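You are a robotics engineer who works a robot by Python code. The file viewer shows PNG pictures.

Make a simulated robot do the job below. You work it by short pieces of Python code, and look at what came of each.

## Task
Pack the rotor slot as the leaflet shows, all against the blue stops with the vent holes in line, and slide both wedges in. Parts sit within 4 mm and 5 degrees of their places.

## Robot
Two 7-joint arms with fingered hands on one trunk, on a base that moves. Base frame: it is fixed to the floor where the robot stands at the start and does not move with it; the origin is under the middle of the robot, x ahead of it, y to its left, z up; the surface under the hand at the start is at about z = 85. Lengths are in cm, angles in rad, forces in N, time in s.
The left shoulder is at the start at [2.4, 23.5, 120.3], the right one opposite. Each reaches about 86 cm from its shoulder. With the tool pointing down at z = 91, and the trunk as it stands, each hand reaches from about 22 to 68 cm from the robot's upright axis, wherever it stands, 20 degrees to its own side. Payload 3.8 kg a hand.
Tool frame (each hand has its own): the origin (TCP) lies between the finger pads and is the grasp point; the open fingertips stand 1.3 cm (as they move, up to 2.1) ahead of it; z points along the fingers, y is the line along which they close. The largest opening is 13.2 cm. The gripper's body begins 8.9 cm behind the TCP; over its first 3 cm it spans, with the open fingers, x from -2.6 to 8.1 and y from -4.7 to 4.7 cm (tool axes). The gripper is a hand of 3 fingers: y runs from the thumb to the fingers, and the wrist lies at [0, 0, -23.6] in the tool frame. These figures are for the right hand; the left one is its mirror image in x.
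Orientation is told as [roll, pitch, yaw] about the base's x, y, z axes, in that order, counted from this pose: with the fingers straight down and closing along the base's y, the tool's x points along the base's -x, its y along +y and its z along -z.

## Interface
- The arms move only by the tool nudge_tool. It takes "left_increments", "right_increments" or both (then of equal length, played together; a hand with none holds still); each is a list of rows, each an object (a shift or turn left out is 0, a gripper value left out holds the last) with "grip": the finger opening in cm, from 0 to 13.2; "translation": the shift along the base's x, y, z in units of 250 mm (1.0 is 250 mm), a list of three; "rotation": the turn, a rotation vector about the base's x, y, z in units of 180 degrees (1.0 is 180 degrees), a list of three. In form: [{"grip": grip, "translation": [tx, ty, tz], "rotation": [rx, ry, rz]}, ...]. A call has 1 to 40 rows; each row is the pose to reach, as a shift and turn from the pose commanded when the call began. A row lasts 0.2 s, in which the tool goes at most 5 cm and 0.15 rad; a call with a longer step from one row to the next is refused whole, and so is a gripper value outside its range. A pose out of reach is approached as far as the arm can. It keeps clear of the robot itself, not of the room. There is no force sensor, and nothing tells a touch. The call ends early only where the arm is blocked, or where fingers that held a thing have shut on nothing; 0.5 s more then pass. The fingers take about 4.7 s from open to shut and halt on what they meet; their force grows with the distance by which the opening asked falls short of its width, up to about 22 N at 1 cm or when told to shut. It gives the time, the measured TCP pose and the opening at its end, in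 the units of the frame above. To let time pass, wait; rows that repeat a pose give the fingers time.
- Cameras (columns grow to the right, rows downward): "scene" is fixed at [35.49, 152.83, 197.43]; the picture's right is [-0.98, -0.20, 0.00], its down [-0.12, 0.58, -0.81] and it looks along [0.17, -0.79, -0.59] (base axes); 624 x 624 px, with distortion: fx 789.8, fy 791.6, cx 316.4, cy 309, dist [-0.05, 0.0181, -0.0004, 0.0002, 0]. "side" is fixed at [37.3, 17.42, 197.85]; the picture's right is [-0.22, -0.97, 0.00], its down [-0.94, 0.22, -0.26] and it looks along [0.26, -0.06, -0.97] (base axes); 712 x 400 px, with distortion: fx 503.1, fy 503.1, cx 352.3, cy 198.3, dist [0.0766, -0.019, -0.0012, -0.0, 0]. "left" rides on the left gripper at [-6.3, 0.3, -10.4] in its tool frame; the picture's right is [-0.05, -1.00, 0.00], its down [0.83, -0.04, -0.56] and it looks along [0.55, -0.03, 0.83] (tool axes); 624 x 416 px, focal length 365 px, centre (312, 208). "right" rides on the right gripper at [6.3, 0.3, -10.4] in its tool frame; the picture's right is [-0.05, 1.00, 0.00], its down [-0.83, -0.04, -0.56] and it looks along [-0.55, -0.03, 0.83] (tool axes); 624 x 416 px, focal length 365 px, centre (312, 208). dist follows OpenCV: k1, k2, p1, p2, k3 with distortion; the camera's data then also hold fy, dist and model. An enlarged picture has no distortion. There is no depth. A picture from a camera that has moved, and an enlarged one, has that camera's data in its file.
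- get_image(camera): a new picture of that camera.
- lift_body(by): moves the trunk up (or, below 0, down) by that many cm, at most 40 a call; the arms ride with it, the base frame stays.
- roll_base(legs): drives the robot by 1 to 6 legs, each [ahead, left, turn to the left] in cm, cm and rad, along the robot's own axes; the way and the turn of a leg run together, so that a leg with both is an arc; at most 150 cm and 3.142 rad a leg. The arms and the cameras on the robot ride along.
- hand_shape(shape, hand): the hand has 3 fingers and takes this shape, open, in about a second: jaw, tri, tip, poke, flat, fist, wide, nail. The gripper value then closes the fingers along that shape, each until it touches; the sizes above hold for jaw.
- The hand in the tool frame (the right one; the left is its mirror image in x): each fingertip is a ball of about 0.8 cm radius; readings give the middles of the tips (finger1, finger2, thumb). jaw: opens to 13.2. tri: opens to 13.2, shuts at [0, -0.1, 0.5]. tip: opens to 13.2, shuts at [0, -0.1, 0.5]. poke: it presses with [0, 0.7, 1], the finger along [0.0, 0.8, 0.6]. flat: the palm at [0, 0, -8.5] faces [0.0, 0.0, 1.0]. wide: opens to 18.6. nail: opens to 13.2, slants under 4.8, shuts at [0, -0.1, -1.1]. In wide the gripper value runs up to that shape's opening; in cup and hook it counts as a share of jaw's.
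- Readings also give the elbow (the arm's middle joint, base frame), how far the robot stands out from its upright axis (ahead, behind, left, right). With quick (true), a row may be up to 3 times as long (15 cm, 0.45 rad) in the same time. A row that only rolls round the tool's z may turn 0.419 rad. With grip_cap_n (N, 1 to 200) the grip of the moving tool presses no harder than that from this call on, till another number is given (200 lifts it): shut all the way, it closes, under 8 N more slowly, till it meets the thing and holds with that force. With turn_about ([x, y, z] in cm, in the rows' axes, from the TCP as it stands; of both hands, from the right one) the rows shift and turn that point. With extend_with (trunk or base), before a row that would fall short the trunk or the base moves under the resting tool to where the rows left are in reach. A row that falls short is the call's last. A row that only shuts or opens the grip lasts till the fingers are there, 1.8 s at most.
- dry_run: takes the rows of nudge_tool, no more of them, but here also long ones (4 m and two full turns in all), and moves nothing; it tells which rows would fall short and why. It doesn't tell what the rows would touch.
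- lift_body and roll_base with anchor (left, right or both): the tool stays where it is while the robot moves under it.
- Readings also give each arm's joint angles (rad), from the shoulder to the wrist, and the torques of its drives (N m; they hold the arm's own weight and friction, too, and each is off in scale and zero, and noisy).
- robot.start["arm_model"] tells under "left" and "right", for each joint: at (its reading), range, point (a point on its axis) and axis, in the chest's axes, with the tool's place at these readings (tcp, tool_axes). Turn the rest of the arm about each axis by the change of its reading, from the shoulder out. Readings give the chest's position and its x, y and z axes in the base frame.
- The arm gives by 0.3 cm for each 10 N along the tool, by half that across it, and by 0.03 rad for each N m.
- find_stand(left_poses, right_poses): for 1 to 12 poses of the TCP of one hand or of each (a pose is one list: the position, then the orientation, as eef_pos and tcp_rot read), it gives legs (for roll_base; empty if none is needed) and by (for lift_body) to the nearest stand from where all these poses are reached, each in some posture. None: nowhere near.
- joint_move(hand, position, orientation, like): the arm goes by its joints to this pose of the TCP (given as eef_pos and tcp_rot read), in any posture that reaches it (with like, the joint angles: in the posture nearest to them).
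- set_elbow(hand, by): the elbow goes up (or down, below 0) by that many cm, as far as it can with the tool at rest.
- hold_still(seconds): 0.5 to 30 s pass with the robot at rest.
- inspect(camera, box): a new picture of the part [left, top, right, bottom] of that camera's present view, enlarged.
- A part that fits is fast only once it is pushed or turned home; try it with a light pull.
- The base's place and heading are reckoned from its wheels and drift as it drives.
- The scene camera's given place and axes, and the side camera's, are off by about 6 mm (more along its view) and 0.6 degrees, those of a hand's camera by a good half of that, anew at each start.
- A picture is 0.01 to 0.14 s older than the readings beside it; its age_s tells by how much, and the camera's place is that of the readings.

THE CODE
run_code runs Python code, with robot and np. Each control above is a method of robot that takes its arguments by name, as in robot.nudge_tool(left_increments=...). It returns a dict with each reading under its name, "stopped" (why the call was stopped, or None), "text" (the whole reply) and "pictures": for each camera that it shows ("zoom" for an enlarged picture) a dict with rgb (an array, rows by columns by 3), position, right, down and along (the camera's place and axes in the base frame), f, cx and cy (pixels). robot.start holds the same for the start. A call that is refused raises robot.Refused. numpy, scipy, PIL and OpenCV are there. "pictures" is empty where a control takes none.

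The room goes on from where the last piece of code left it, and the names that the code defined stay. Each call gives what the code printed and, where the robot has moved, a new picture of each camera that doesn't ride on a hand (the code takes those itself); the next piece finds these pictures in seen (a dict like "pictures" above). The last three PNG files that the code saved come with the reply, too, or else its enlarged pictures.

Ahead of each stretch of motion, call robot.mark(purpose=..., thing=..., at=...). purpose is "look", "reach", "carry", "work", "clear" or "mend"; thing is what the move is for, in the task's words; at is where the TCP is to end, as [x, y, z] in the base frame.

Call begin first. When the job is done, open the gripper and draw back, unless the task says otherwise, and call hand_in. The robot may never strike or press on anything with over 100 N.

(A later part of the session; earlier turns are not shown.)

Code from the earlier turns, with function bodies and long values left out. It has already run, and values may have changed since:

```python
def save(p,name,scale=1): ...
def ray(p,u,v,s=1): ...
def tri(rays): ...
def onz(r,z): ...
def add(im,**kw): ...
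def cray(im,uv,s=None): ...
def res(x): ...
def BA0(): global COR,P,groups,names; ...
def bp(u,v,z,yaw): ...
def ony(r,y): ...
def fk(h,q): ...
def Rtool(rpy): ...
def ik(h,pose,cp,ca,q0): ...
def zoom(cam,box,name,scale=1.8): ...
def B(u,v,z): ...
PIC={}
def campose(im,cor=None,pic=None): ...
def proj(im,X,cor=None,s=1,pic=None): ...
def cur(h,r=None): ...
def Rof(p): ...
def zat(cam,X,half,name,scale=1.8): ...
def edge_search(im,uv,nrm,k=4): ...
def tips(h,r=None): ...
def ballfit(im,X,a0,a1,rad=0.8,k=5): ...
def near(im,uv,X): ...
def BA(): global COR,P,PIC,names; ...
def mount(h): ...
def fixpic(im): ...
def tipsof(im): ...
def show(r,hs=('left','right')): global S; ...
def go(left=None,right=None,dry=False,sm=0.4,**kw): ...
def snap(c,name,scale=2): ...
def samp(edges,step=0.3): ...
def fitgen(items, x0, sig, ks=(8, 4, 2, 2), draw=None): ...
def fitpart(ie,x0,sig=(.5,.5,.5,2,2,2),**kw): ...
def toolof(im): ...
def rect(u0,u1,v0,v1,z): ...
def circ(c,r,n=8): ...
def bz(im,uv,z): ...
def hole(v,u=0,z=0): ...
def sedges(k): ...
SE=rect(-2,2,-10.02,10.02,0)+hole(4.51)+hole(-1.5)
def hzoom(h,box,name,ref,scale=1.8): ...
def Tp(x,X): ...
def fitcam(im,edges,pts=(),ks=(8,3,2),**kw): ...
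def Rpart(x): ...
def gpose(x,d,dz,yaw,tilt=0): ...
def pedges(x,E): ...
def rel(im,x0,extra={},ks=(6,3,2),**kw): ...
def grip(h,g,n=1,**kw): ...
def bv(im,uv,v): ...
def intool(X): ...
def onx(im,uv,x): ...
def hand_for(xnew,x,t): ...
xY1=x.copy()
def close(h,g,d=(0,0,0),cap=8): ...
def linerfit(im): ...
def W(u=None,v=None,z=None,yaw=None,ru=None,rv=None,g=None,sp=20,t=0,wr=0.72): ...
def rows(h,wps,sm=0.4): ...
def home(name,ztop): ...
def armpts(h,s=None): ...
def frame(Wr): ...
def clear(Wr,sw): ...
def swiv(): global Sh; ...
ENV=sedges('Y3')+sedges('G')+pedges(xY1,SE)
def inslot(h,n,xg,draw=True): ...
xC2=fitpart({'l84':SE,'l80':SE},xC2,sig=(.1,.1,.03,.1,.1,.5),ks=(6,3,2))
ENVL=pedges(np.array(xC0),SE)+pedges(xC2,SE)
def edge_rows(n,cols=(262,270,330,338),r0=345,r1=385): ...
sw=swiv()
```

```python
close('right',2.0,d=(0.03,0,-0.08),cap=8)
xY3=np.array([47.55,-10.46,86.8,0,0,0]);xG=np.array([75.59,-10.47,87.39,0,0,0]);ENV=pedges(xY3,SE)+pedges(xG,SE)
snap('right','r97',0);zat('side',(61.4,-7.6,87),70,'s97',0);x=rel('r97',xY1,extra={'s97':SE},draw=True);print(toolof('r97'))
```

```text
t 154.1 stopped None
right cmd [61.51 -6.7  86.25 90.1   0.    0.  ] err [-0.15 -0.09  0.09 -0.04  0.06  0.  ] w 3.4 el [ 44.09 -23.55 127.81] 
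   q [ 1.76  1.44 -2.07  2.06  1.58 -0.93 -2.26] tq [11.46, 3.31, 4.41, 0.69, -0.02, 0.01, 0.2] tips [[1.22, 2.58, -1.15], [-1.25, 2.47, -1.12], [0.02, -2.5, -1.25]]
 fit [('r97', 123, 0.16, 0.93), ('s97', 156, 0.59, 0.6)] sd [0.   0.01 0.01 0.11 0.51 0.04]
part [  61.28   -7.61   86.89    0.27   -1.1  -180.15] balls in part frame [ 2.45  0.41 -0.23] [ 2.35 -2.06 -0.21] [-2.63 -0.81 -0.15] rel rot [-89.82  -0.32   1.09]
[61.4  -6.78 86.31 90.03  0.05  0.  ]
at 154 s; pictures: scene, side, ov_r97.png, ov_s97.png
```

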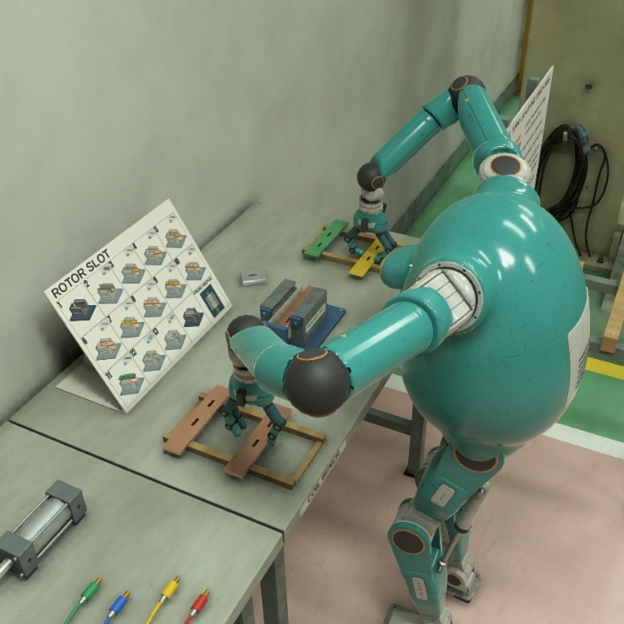

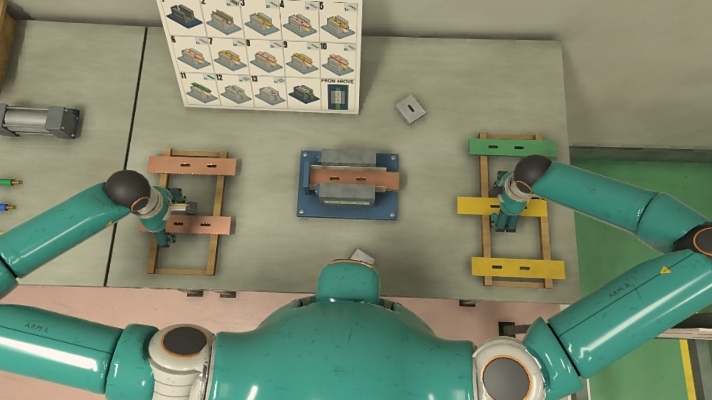

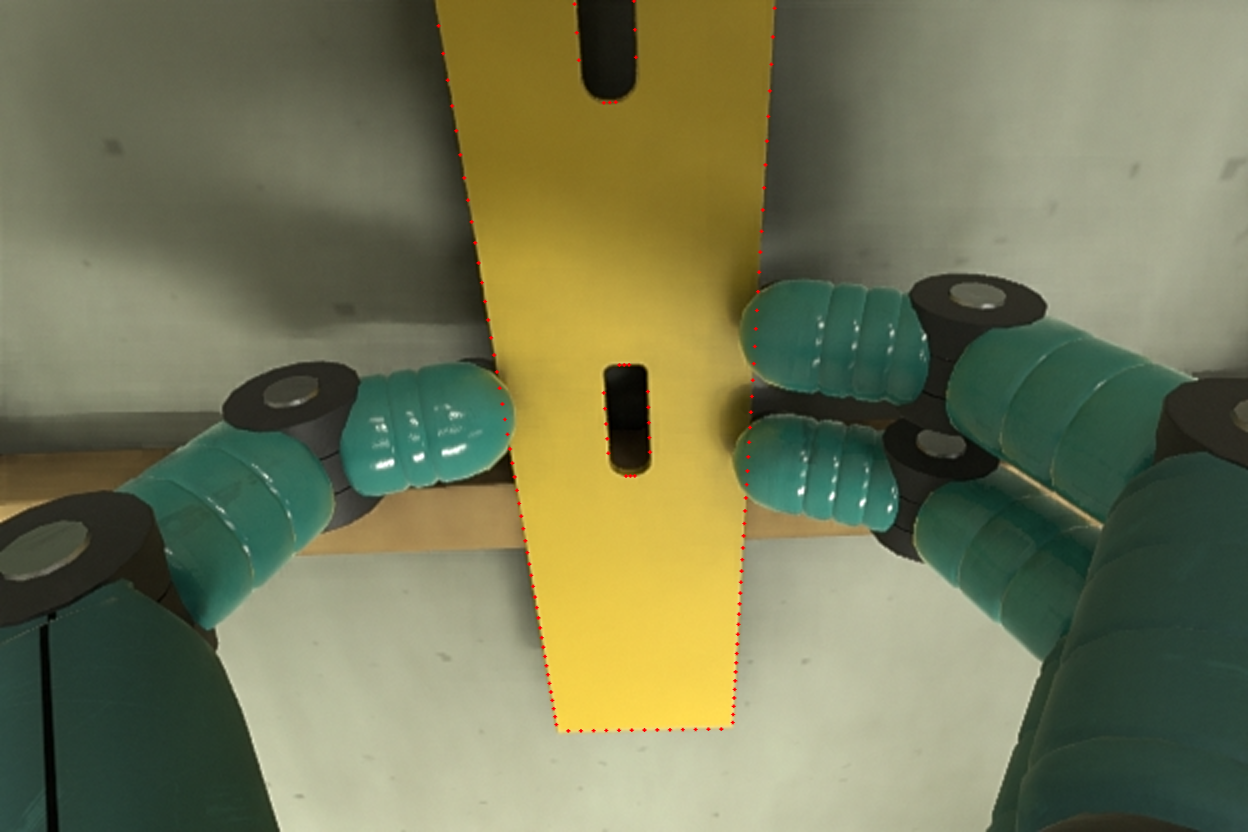

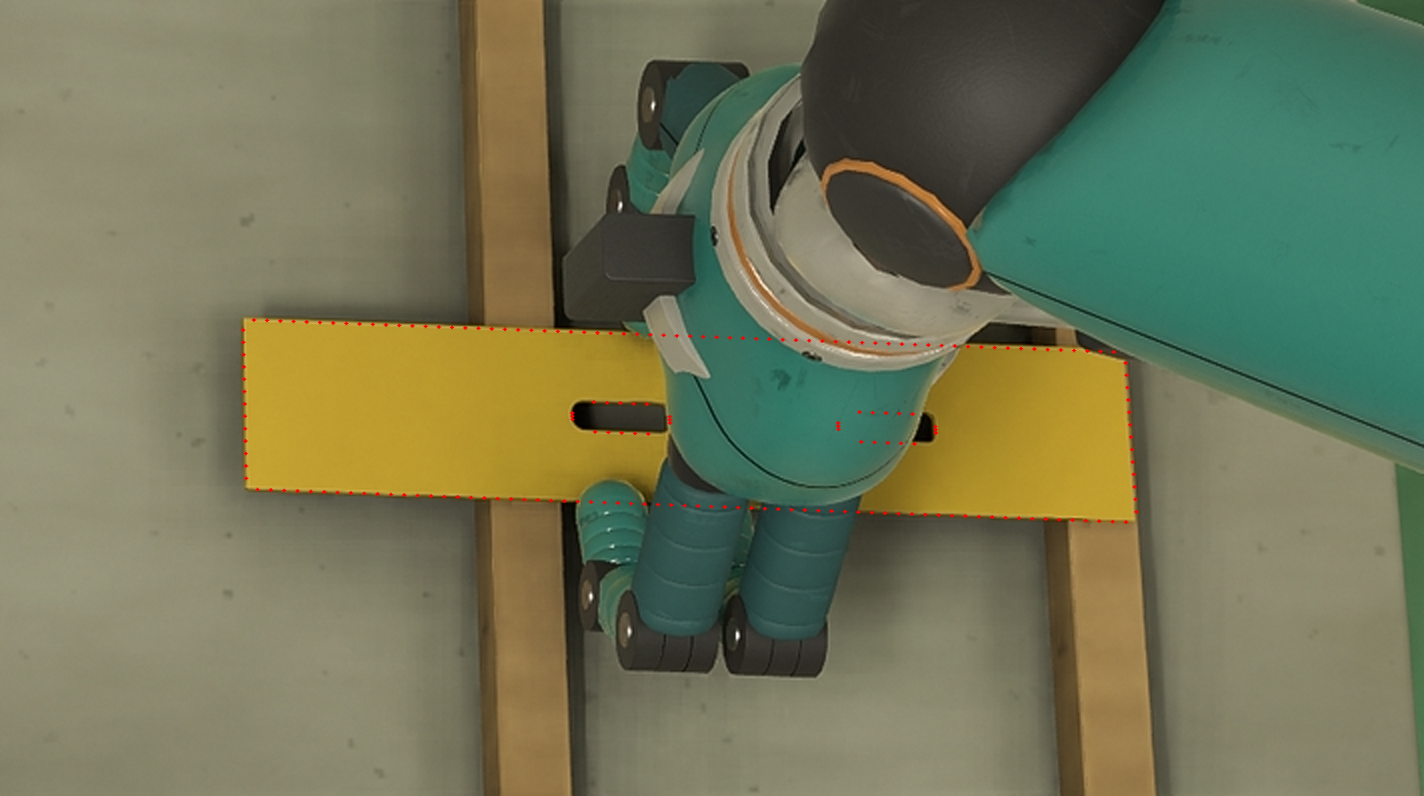

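```python
robot.mark(purpose='carry',thing='yellow insulation strip 3',at=B(65.5,16.9,90.1))
RW=[W(61.6,-6.4,88.3,90,sp=5),W(63,-1,92.5,30),W(65.5,7.5,93.3,-90,0,-1),W(65.52,15.8,93.2,sp=12),W(65.52,16.85,92.7,sp=5)]
go(right=RW,dry=True)
go(right=RW)
t,x=inslot('right','98',[65.6,17.7,93.1,0,0,0]);print(linerfit('s98'))
```

```text
31 right hand would fall short: row 27, 28, 29, 30, 31 (row 27: joint 7 at its end (1 is at the shoulder); short by 0.8 cm and 2.025 rad; another posture of the arm reaches the last pose; with extend_with the robot looks for a place from which the rows are in reach)
right fingertips at the last pose, as now bent (base frame): [[70.2, 0.5, 93.8], [69.6, -1.9, 93.8], [65.1, 0.5, 93.8]]
t 160.6 stopped None
right cmd [ 65.52  16.85  92.7  -90.     0.    -1.  ] err [-0.33  0.03 -0.04 -0.08 -0.   -0.2 ] w 3.33 el [ 55.57  -6.42 132.81] 
   q [ 2.04  0.82 -2.    1.92  1.84 -0.95  1.31] tq [15.37, 4.91, 4.83, -0.49, -0.05, 0.15, 0.3] tips [[1.22, 2.58, -1.15], [-1.25, 2.47, -1.12], [0.02, -2.5, -1.25]]
 fit [('r98', 136, 0.16, 0.9)] sd [0.04 0.01 0.02 0.05 0.14 0.04]
r98 pic [-0.03  0.09 -0.06 -0.16 -0.01  0.24] tool [ 65.27  16.91  92.52 -89.78  -0.12  -1.27] -cmd [-0.25  0.06 -0.18  0.22 -0.12 -0.27]
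 fit [('r98', 121, 0.14, 0.98), ('s98', 141, 0.13, 0.92)] sd [0.   0.01 0.01 0.11 0.49 0.04]
part [65.4  17.72 93.06  0.03 -1.78  0.02] balls in part frame [ 2.44  0.41 -0.17] [ 2.34 -2.06 -0.16] [-2.64 -0.81 -0.14] rel rot [-89.8   -0.15   0.51]
 fit [('s98', 52, 0.67, 0.58)] sd [0.01 0.11]
[65.48 -0.85]
at 161 s; pictures: scene, side, ov_r98.png, ov_s98.png
```

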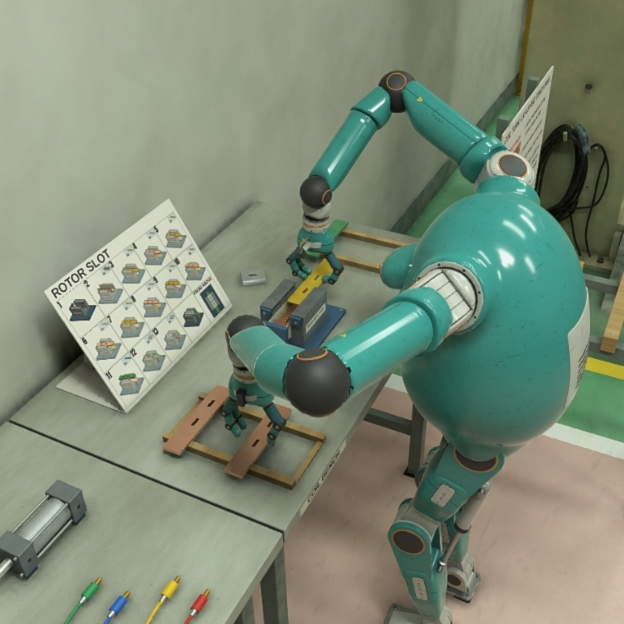

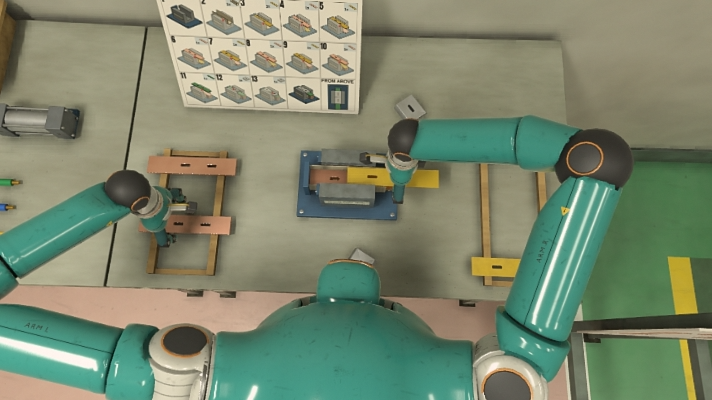

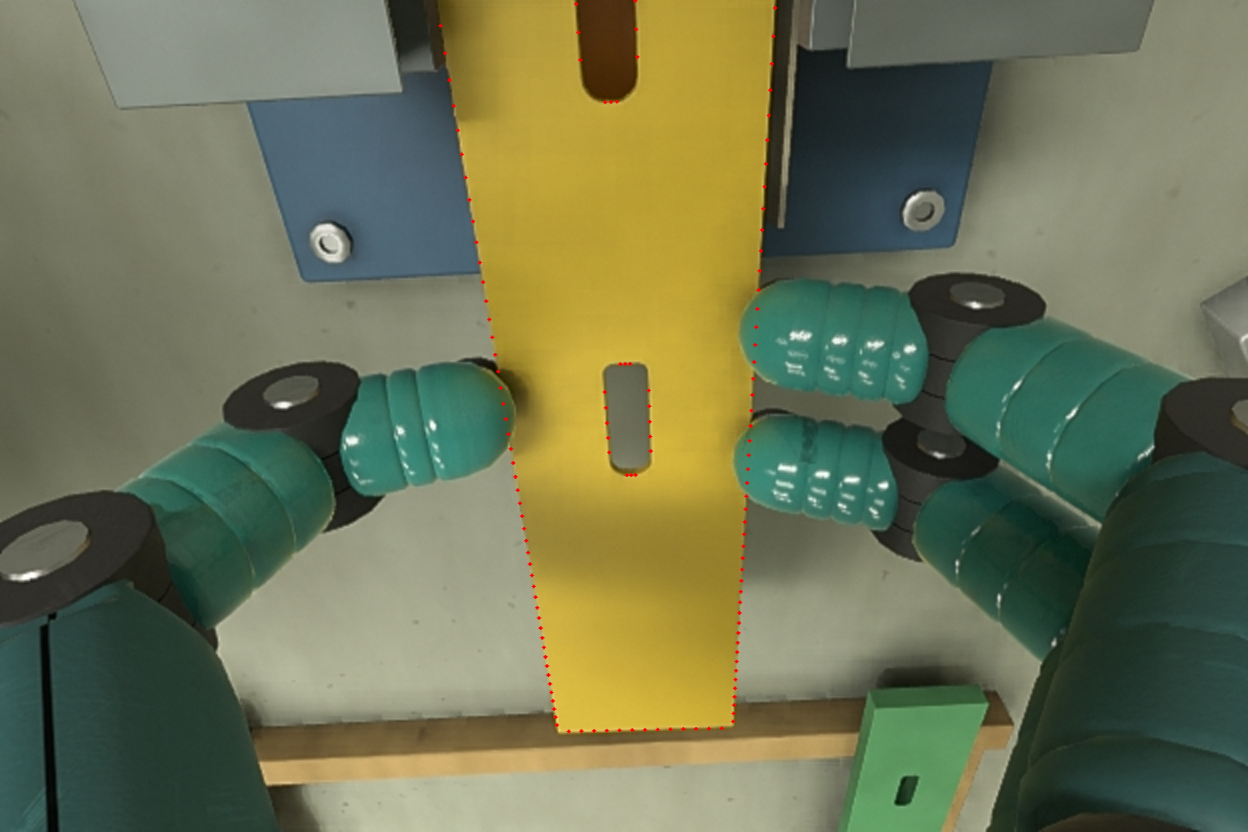

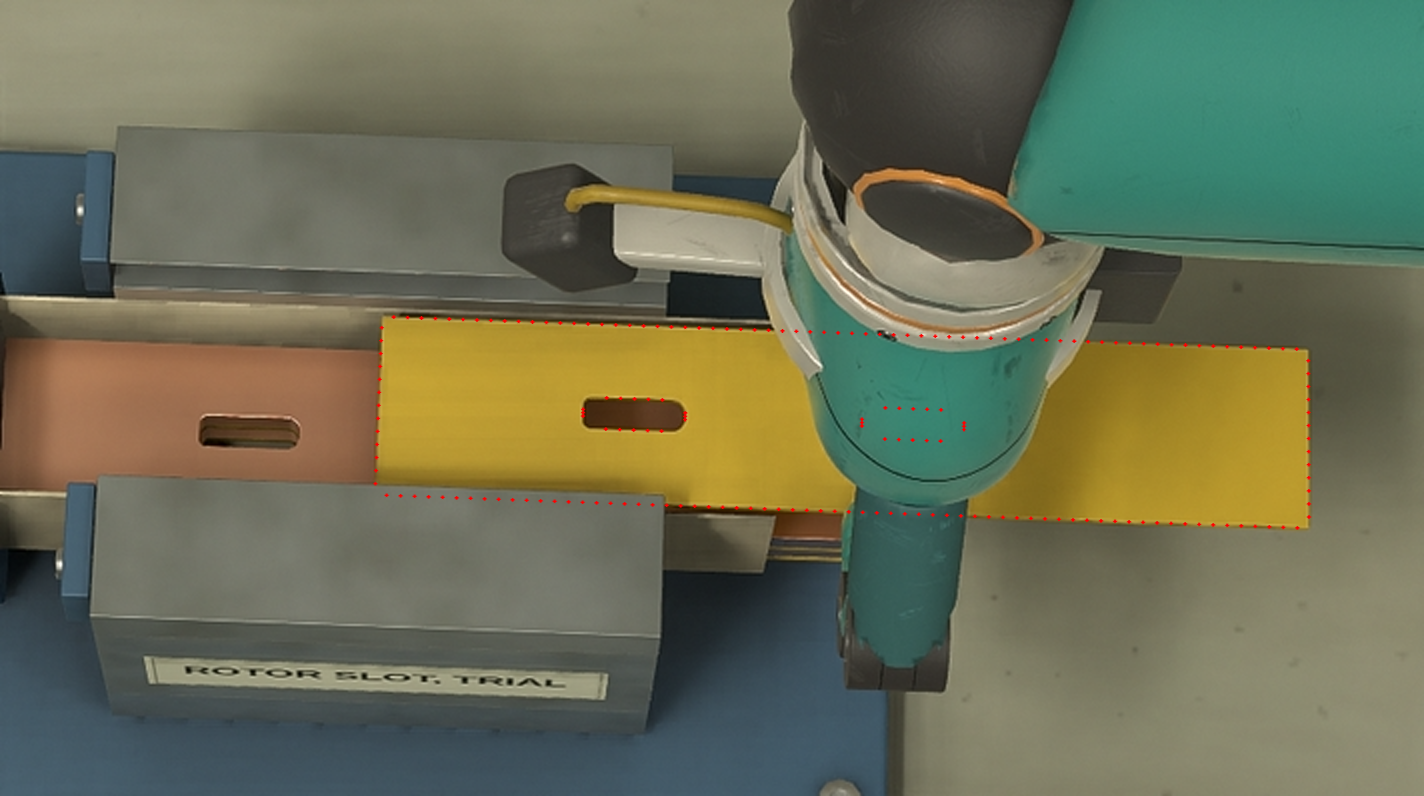

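```python
go(right=[W(65.74,16.88,92.55,-89.9,0,0.2,t=.4)])
t,x=inslot('right','99',[65.6,17.75,92.9,0,-.5,0],draw=False)
```

```text
t 161.8 stopped None
right cmd [ 65.74  16.88  92.55 -89.9    0.     0.2 ] err [-0.23  0.13 -0.17 -0.06 -0.17 -0.2 ] w 3.33 el [ 55.76  -6.18 132.08] 
   q [ 2.03  0.81 -1.99  1.89  1.87 -0.97  1.28] tq [16.1, 4.43, 4.73, -1.28, -0.15, 0.1, 0.24] tips [[1.22, 2.58, -1.15], [-1.25, 2.47, -1.12], [0.02, -2.5, -1.25]]
 fit [('r99', 135, 0.16, 0.85)] sd [0.06 0.01 0.04 0.07 0.19 0.05]
r99 pic [-0.09  0.02 -0.01 -0.1   0.11  0.19] tool [ 65.51  16.98  92.36 -89.78  -0.33   0.09] -cmd [-0.23  0.1  -0.19  0.12 -0.33 -0.11]
 fit [('r99', 123, 0.19, 0.94), ('s99', 152, 0.25, 0.89)] sd [0.   0.01 0.01 0.11 0.42 0.04]
part [65.64 17.8  92.89 -0.13 -0.38  0.  ] balls in part frame [ 2.44  0.42 -0.16] [ 2.34 -2.05 -0.15] [-2.63 -0.8  -0.13] rel rot [-89.78  -0.2    0.47]
at 162 s; pictures: scene, side, 321_zoom.png
```

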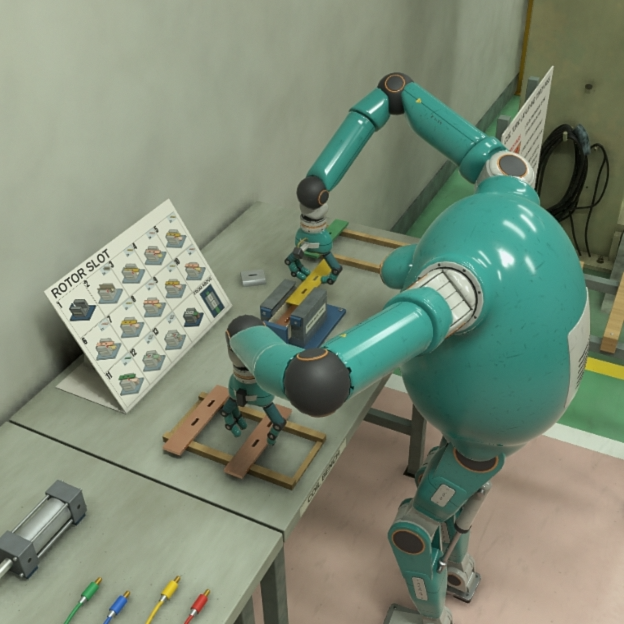

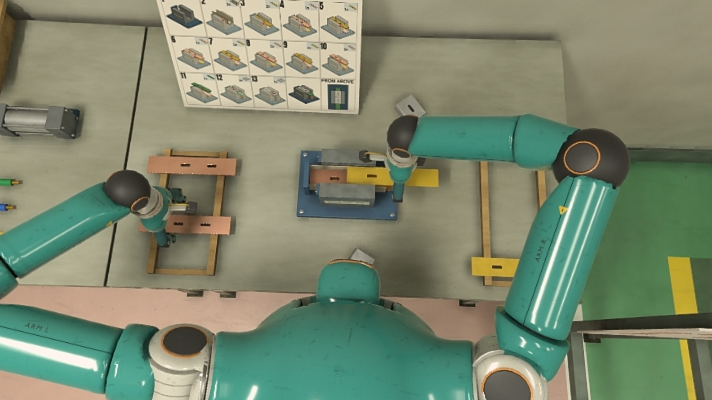

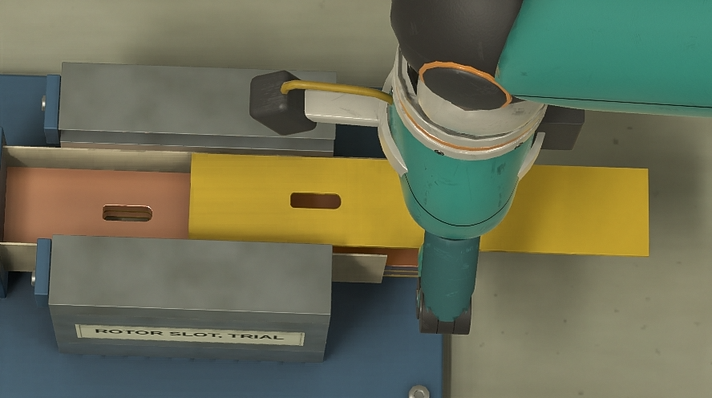

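```python
go(right=[W(65.73,16.88,90.15,-89.8,0.1,0.4,sp=4)])
t,x=inslot('right','100',[65.6,17.8,90.5,0,-.3,0],draw=False)
```

```text
t 163.5 stopped None
right cmd [ 65.73  16.88  90.15 -89.8    0.1    0.4 ] err [-0.22  0.09 -0.16 -0.1   0.07 -0.23] w 3.33 el [ 56.44  -5.86 130.58] 
   q [ 1.98  0.79 -2.    1.87  1.83 -0.93  1.29] tq [15.75, 4.79, 4.81, -0.45, -0.01, 0.09, 0.25] tips [[1.22, 2.58, -1.15], [-1.25, 2.47, -1.12], [0.02, -2.5, -1.25]]
 fit [('r100', 71, 0.25, 0.76)] sd [0.06 0.01 0.04 0.08 0.19 0.07]
r100 pic [-0.06  0.17  0.01 -0.16 -0.08  0.19] tool [ 65.5   16.96  89.94 -89.71   0.11   0.08] -cmd [-0.23  0.08 -0.21  0.09  0.01 -0.32]
 fit [('r100', 123, 0.16, 0.94), ('s100', 126, 0.19, 0.93)] sd [0.   0.01 0.01 0.12 0.51 0.04]
part [65.63 17.78 90.48  0.41 -0.2   0.16] balls in part frame [ 2.44  0.41 -0.16] [ 2.34 -2.06 -0.14] [-2.63 -0.8  -0.15] rel rot [-89.87  -0.3    0.28]
at 163 s; pictures: scene, side, 325_zoom.png
```

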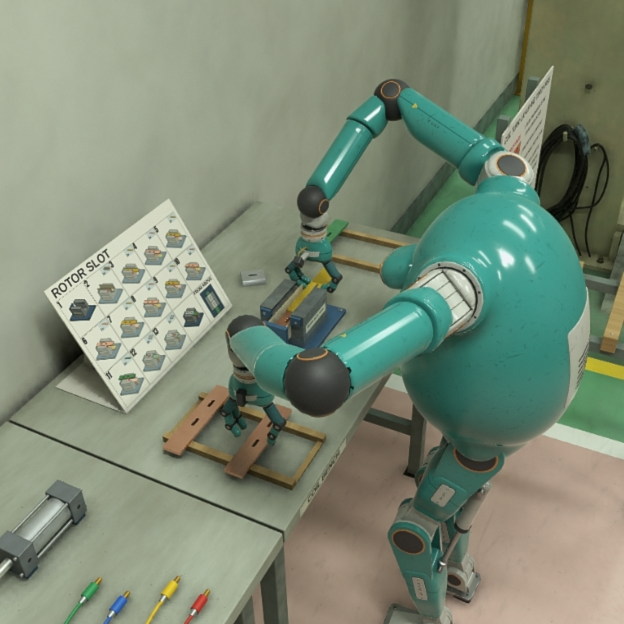

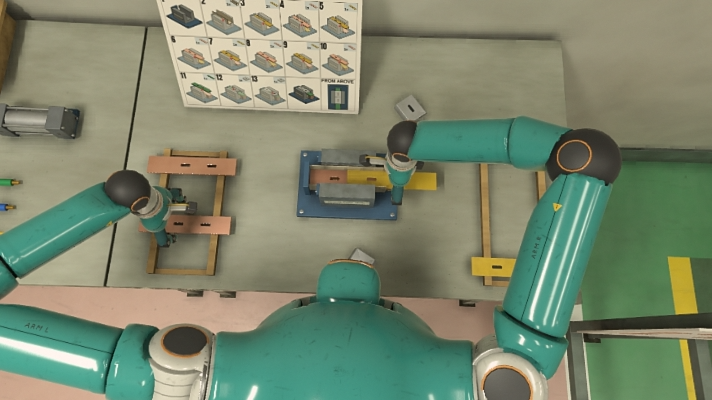

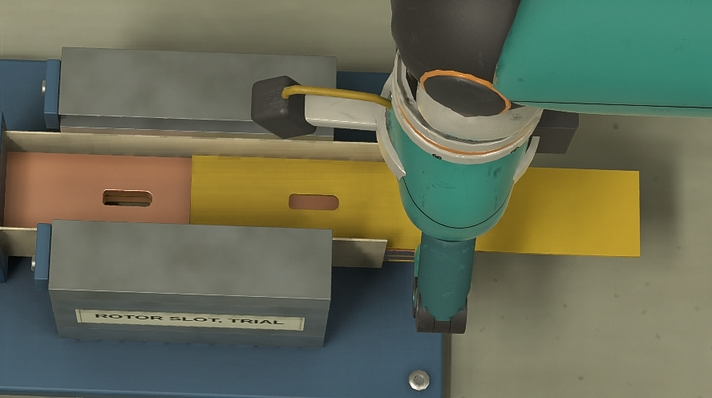

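```python
grip('right',4.8)
robot.mark(purpose='reach',thing='rear end of yellow strip 3',at=B(62.85,4.7,89.38))
go(right=[W(65.73,14.5,91.5,-90,0,0,sp=10),W(63.4,5.3,91.5),W(62.85,4.6,89.38,sp=8)])
t,x=inslot('right','101',[65.62,17.8,90.37,0,0,0.1])
```

```text
t 164.6 stopped None
right cmd [ 65.73  16.88  90.15 -89.8    0.1    0.4 ] err [-0.23  0.1  -0.14 -0.1   0.19 -0.23] w 4.86 el [ 56.44  -5.86 130.58] 
   q [ 1.98  0.79 -2.    1.87  1.83 -0.93  1.29] tq [16.07, 4.91, 4.42, -0.28, 0.01, 0.01, 0.19] tips [[1.19, 3.25, -1.07], [-1.19, 3.23, -1.14], [0.02, -3.3, -1.2]]
t 166.5 stopped None
right cmd [ 62.85   4.6   89.38 -90.     0.     0.  ] err [-0.22 -0.14 -0.19 -0.02 -0.23  0.  ] w 4.89 el [ 50.6  -15.84 131.73] 
   q [ 1.97  1.13 -2.15  2.08  1.69 -0.89  1.17] tq [14.06, 2.47, 4.32, -0.12, -0.03, 0.1, 0.26] tips [[1.19, 3.25, -1.07], [-1.19, 3.23, -1.14], [0.02, -3.3, -1.2]]
 fit [('r101', 56, 0.1, 0.88)] sd [0.1  0.06 0.06 0.16 0.18 0.14]
r101 pic [-0.09 -0.09  0.12 -0.19  0.21  0.  ] tool [ 62.55   4.24  89.28 -89.96  -0.44   0.19] -cmd [-0.3  -0.36 -0.1   0.04 -0.44  0.19]
 fit [('r101', 18, 0.22, 0.72), ('s101', 145, 0.18, 0.9)] sd [0.04 0.01 0.12 0.8  0.55 0.27]
part [65.47 17.79 90.81 -1.16 -0.04 -0.27] balls in part frame [  0.39 -12.33  -1.4 ] [  0.38 -14.71  -1.43] [ -6.16 -13.53  -1.41] rel rot [-89.69   0.72   0.23]
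at 167 s; pictures: scene, side, ov_r101.png, ov_s101.png
```

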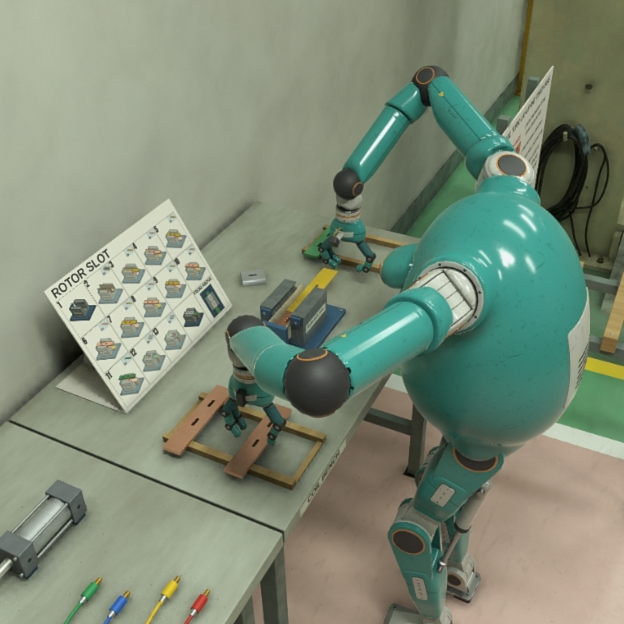

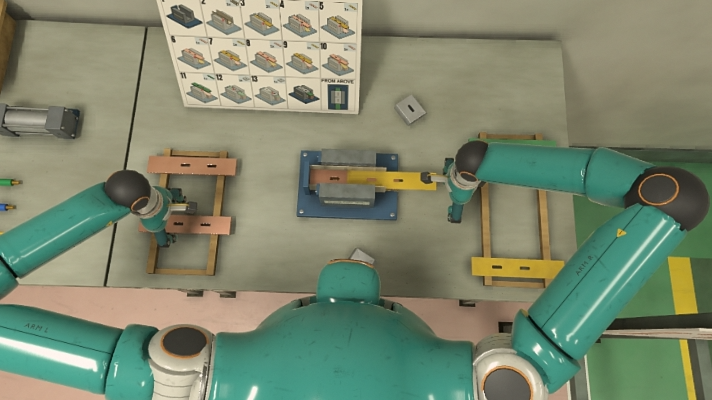

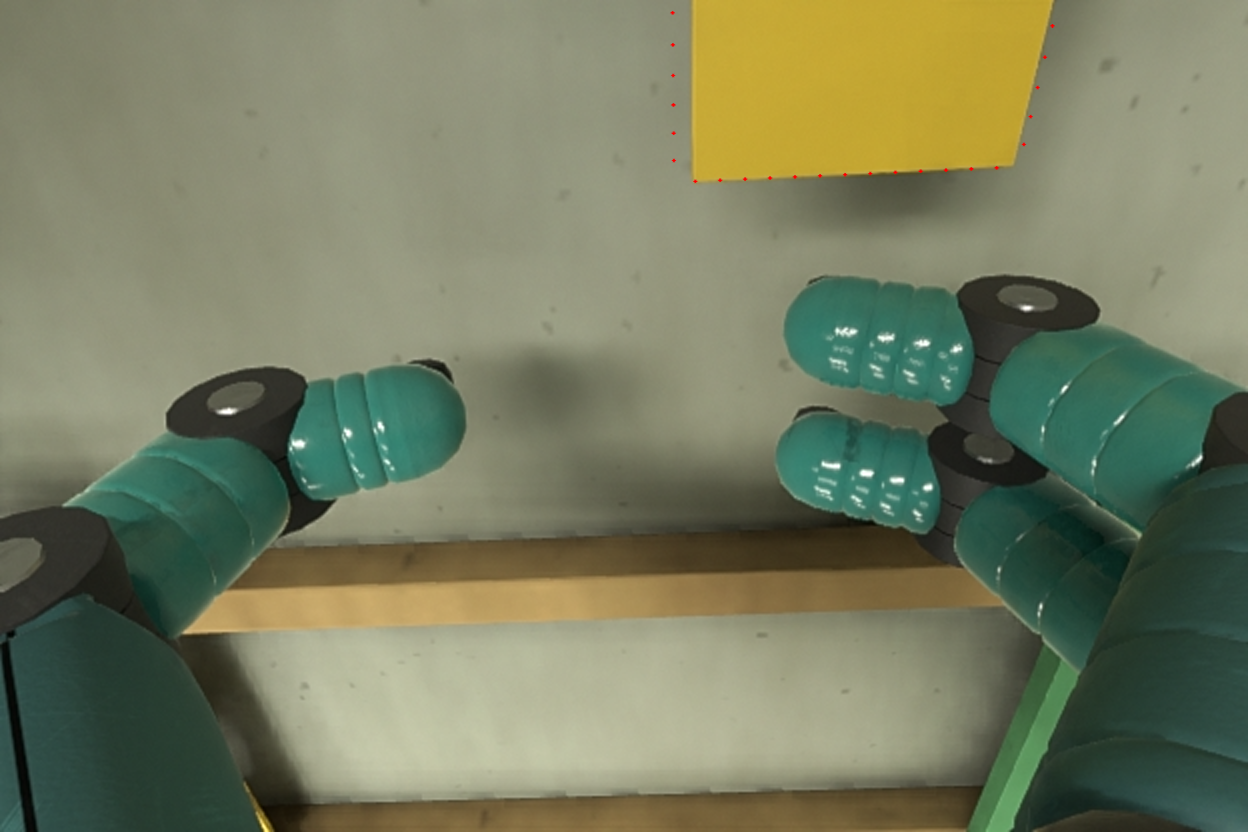

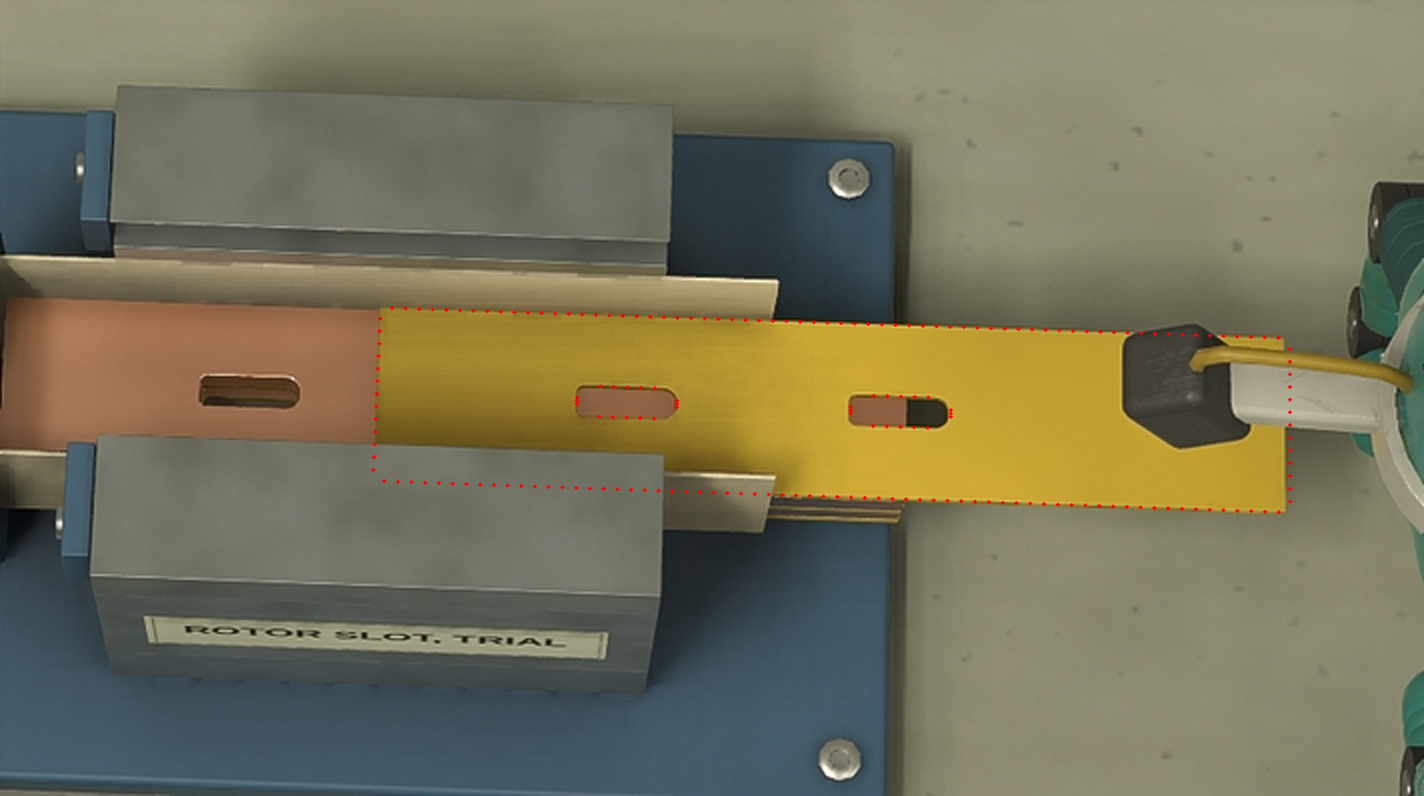

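```python
def behind(h,n,xg):
    x=fitpart({'s'+n:SE},xg,sig=(.3,.5,.02,.05,.1,1));print('side only',x)
    PIC[h[0]+n]=np.zeros(6);print('raw tool',toolof(h[0]+n));t=fitcam(h[0]+n,pedges(x,SE)+ENV,ks=(14,6,3,2));return t,rel(h[0]+n,x,sig=(.01,.01,.01,.02,.02,.02),draw=True)
t,x=behind('right','101',[65.62,17.8,90.36,0,0,0.1])
```

```text
fit [('s101', 151, 0.19, 0.92)] sd [0.01 0.01 0.02 0.05 0.1  0.06]
side only [65.62 17.8  90.36 -0.   -0.02  0.08]
raw tool [ 62.64   4.39  89.13 -89.97  -0.2    0.03]
 fit [('r101', 89, 0.33, 0.76)] sd [0.09 0.03 0.05 0.18 0.21 0.16]
r101 pic [-0.24  0.1   0.08  0.28  0.56 -0.47] tool [ 62.22   4.45  89.2  -90.43  -0.06   0.64] -cmd [-0.63 -0.15 -0.18 -0.43 -0.06  0.64]
 fit [('r101', 13, 0.33, 1.0)] sd [0.01 0.01 0.01 0.02 0.02 0.02]
part [65.62 17.8  90.36 -0.   -0.02  0.08] balls in part frame [ -0.15 -12.18  -0.8 ] [ -0.19 -14.56  -0.8 ] [ -6.71 -13.29  -0.74] rel rot [-90.51  -0.06   0.66]
at 167 s; pictures: ov_r101.png
```

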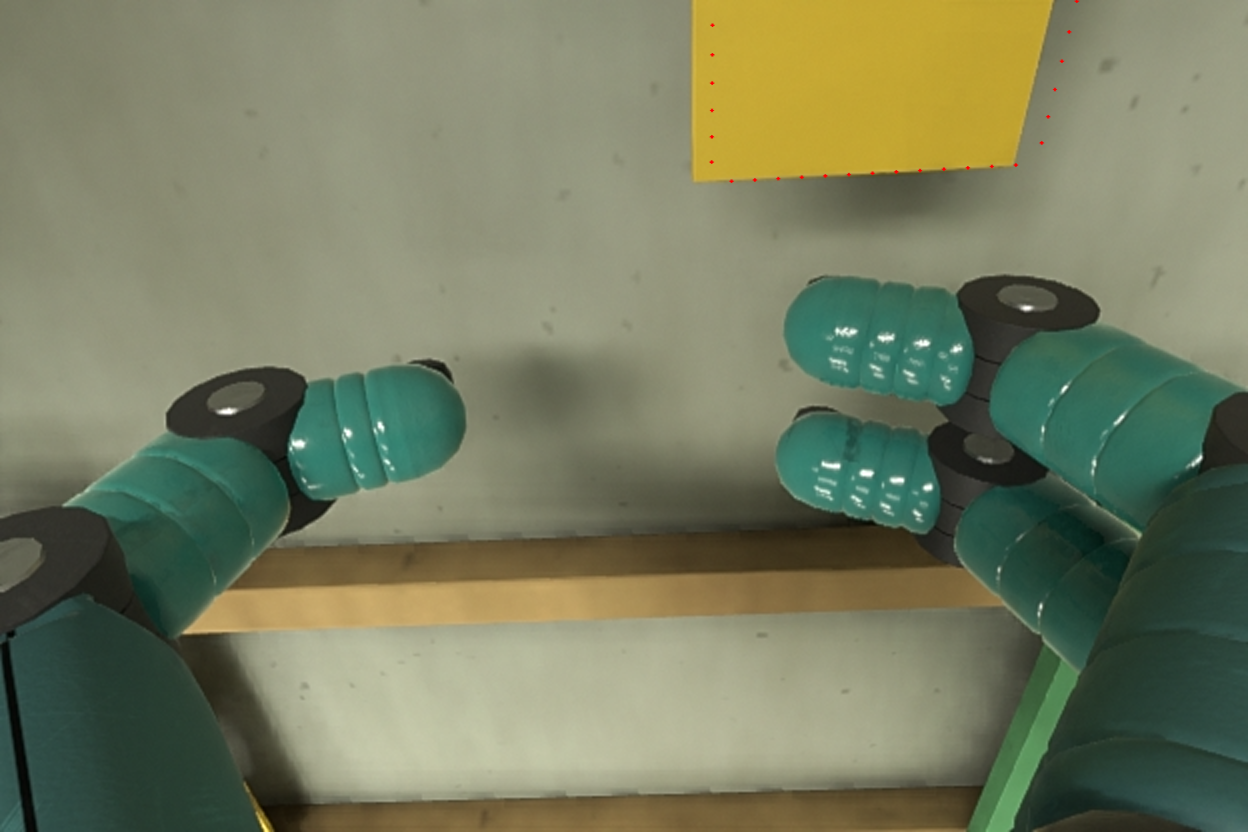

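```python
def behind(h,n,xg,draw=False):
    x=fitpart({'s'+n:SE},xg,sig=(.3,.5,.02,.05,.1,1));print('side only',x)
    PIC[h[0]+n]=np.zeros(6);print('raw tool',toolof(h[0]+n));t=fitcam(h[0]+n,pedges(x,SE),ks=(14,6,3,2));return t,rel(h[0]+n,x,sig=(.01,.01,.01,.02,.02,.02),draw=draw)
t,x=behind('right','101',[65.62,17.8,90.36,0,0,0.1])
assert abs(t[2]-89.17)<.2
robot.mark(purpose='work',thing='push yellow strip 3 against the blue stop',at=B(62.85,14.3,89.42))
go(right=[W(62.85,13.3,89.42,sp=7),W(v=14.3,sp=2.5)])
x=home('s102',90.37);print(linerfit('s102'))
snap('left','l102',0);tl=fitcam('l102',ENVL,ks=(8,3,2));x=rel('l102',xC2,sig=(.05,.05,.02,.1,.1,.2),draw=True)
```

```text
fit [('s101', 151, 0.19, 0.92)] sd [0.01 0.01 0.02 0.05 0.1  0.06]
side only [65.62 17.8  90.36 -0.   -0.02  0.08]
raw tool [ 62.64   4.39  89.13 -89.97  -0.2    0.03]
 fit [('r101', 24, 0.1, 1.0)] sd [0.05 0.05 0.04 0.28 0.28 0.23]
r101 pic [-0.11  0.07  0.09  0.03  0.05  0.04] tool [ 62.51   4.43  89.22 -89.93  -0.19   0.09] -cmd [-0.34 -0.17 -0.16  0.07 -0.19  0.09]
 fit [('r101', 24, 0.09, 1.0)] sd [0.01 0.01 0.01 0.02 0.02 0.02]
part [65.62 17.8  90.36 -0.   -0.02  0.08] balls in part frame [  0.12 -12.17  -0.75] [  0.1  -14.55  -0.74] [ -6.43 -13.34  -0.75] rel rot [-90.    -0.19   0.11]
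t 168.9 stopped None
right cmd [ 62.85  14.3   89.42 -90.     0.     0.  ] err [-0.05 -0.18  0.17 -0.02 -0.23  0.  ] w 4.83 el [ 55.22  -8.06 131.39] 
   q [ 2.    0.87 -2.05  2.02  1.74 -0.9   1.38] tq [15.17, 3.61, 4.63, -0.16, 0.08, 0.08, 0.21] tips [[1.19, 3.25, -1.07], [-1.19, 3.23, -1.14], [0.02, -3.3, -1.2]]
 fit [('s102', 124, 0.15, 0.93)] sd [0.01 0.01 0.03 0.1  0.1  0.06]
top part [65.57 26.13 90.37  0.   -0.01  0.52]
 fit [('s102', 54, 0.09, 0.96)] sd [0.01 0.08]
[65.59  0.18]
 fit [('l102', 137, 0.15, 0.99)] sd [0.03 0.04 0.04 0.14 0.15 0.07]
l102 pic [-0.2   0.13 -0.09 -0.04 -0.14  0.12] tool [ 54.45  64.93  89.91 -90.    -0.08  -0.12] -cmd [-0.1   0.05 -0.09 -0.   -0.08 -0.12]
 fit [('l102', 126, 0.13, 0.99)] sd [0.   0.01 0.02 0.08 0.1  0.06]
part [ 54.55  63.64  87.27   0.01   0.01 180.02] balls in part frame [-3.31 -0.13  2.15] [-3.31 -2.49  2.18] [ 3.59 -1.24  2.24] rel rot [89.97  0.07  0.1 ]
at 169 s; pictures: scene, side, ov_s102.png, ov_l102.png
```

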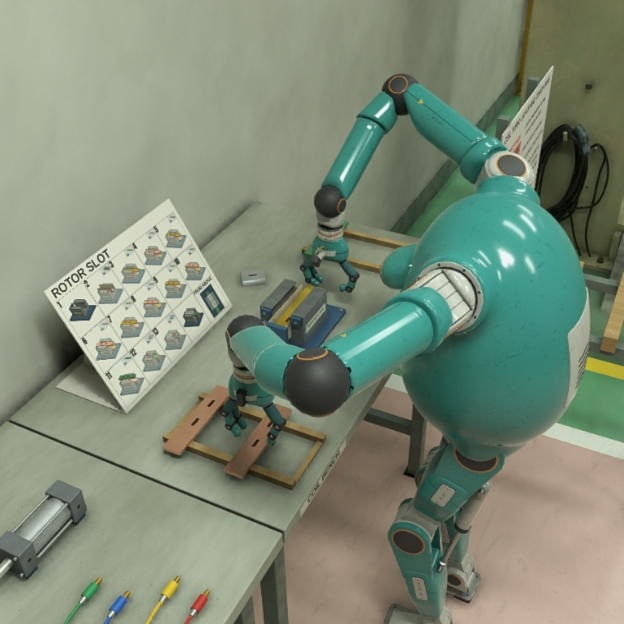

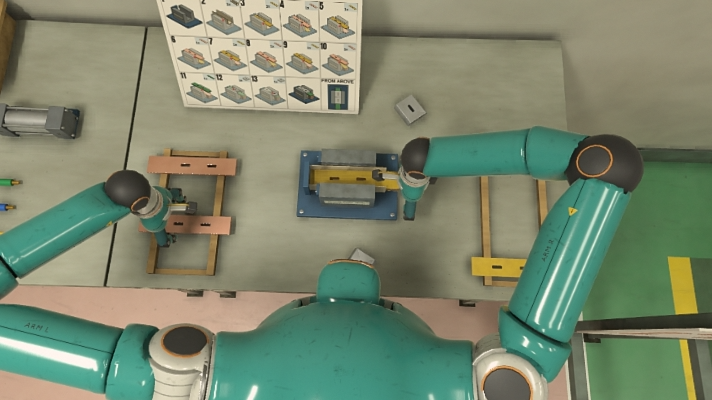

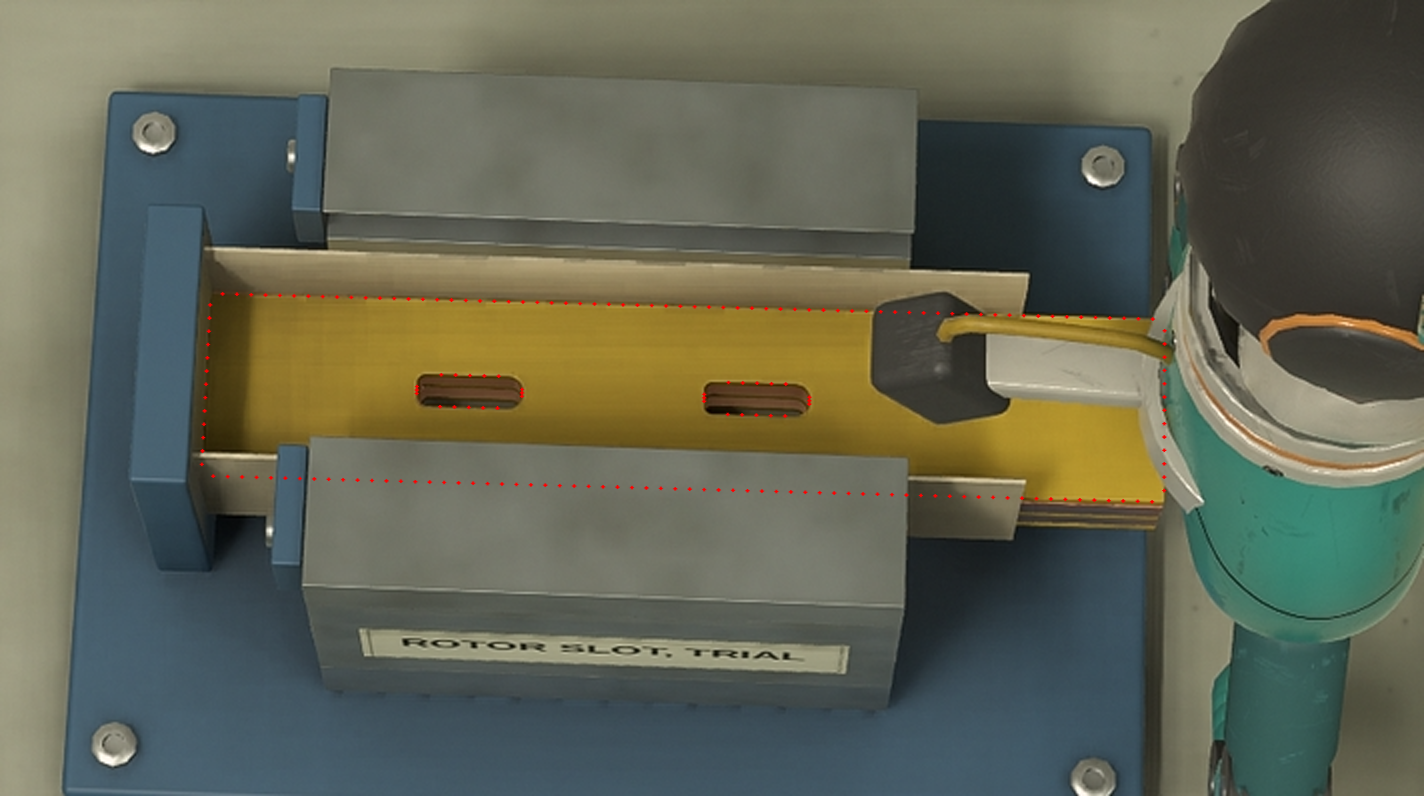

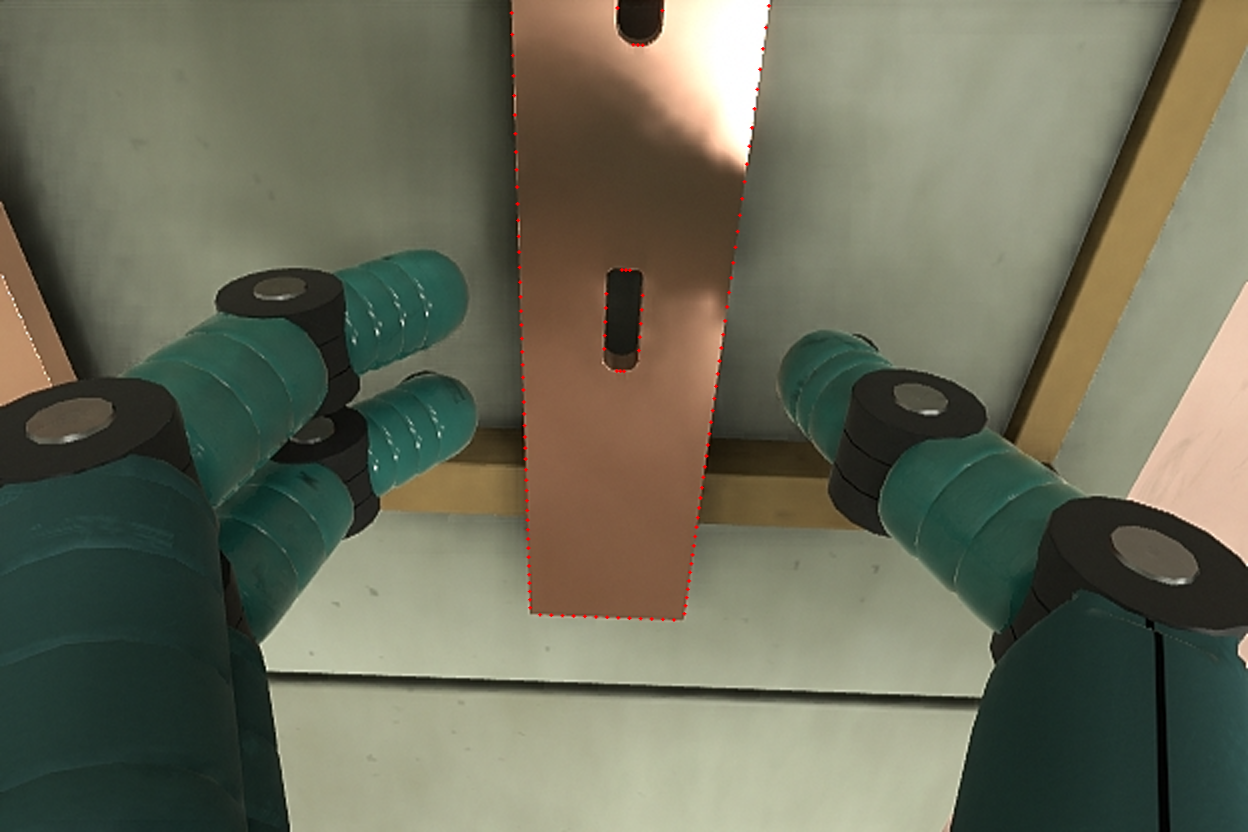

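```python
print([clear((62.85,-5.1,111.6),s)[1] for s in(20,25,30)])
robot.mark(purpose='reach',thing='copper bar 3',at=B(54.68,64.4,87.36))
go(left=[W(54.68,64.4,87.36,-90,sp=4)],right=[W(62.85,3.2,89.4,-90,20,0,sp=12)]);swiv()
snap('left','l103',0);tl=fitcam('l103',ENVL,ks=(8,3,2));x=rel('l103',xC2,sig=(.05,.05,.02,.1,.1,.2))
assert abs(tl[2]-87.22)<.15
close('left',2.0,cap=200)
snap('left','l104',0);zat('side',(54.5,63,88),70,'s104',0);x104=rel('l104',xC2,extra={'s104':SE},draw=True);t104=toolof('l104')
```

```text
[np.float64(8.5), np.float64(10.2), np.float64(12.2)]
t 170.6 stopped None
left cmd [ 54.68  64.4   87.36 -90.     0.     0.  ] err [-0.1  -0.05  0.01 -0.08 -0.06  0.06] w 5.13 el [ 33.41  81.86 122.6 ] 
   q [ 0.8   1.7  -1.01  2.24 -1.67  1.18 -2.35] tq [6.02, 10.62, 4.86, 1.28, -0.04, -0.07, 0.12] tips [[-1.15, 3.41, 0.44], [1.21, 3.41, 0.46], [-0.05, -3.49, 0.38]]
right cmd [ 62.85   3.2   89.4  -90.    20.     0.  ] err [-0.13  0.12 -0.01  0.04 -0.23 -0.15] w 4.83 el [ 45.14 -22.51 128.25] 
   q [ 1.77  1.4  -2.01  2.04  1.94 -0.73  0.71] tq [12.66, 4.24, 4.77, 0.4, 0.28, 0.13, 0.18] tips [[1.19, 3.25, -1.07], [-1.19, 3.23, -1.14], [0.02, -3.3, -1.2]]
swivel 31.5 sign dist (array([ 45.21, -22.51, 127.96]), np.float64(13.0))
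 fit [('l103', 135, 0.12, 0.96)] sd [0.05 0.03 0.03 0.14 0.26 0.05]
l103 pic [-0.06  0.15 -0.09  0.02  0.02  0.11] tool [ 54.54  64.42  87.34 -89.99  -0.07   0.12] -cmd [-0.14  0.02 -0.02  0.01 -0.07  0.12]
 fit [('l103', 135, 0.13, 0.96)] sd [0.   0.02 0.01 0.08 0.1  0.05]
part [ 54.55  63.65  87.26   0.     0.01 180.02] balls in part frame [-3.4   0.37 -0.43] [-3.4  -1.99 -0.4 ] [ 3.5  -0.73 -0.31] rel rot [89.99  0.07 -0.13]
t 171.8 stopped None
left cmd [ 54.68  64.4   87.36 -90.     0.     0.  ] err [-0.13 -0.06 -0.04 -0.08 -0.06  0.06] w 3.5 el [ 33.41  81.86 122.6 ] 
   q [ 0.79  1.7  -1.01  2.24 -1.67  1.18 -2.35] tq [6.53, 10.96, 5.36, 1.49, -0.16, -0.28, 0.09] tips [[-1.2, 2.51, 0.48], [1.21, 2.59, 0.5], [0.05, -2.58, 0.43]]
 fit [('l104', 74, 0.23, 0.69), ('s104', 158, 0.17, 0.88)] sd [0.   0.01 0.02 0.13 0.7  0.05]
part [ 54.61  63.76  87.03   0.12   1.28 179.83] balls in part frame [-2.51  0.67 -0.21] [-2.59 -1.74 -0.18] [ 2.57 -0.57  0.01] rel rot [90.07 -0.04 -1.35]
at 172 s; pictures: scene, side, ov_l104.png, ov_s104.png
```

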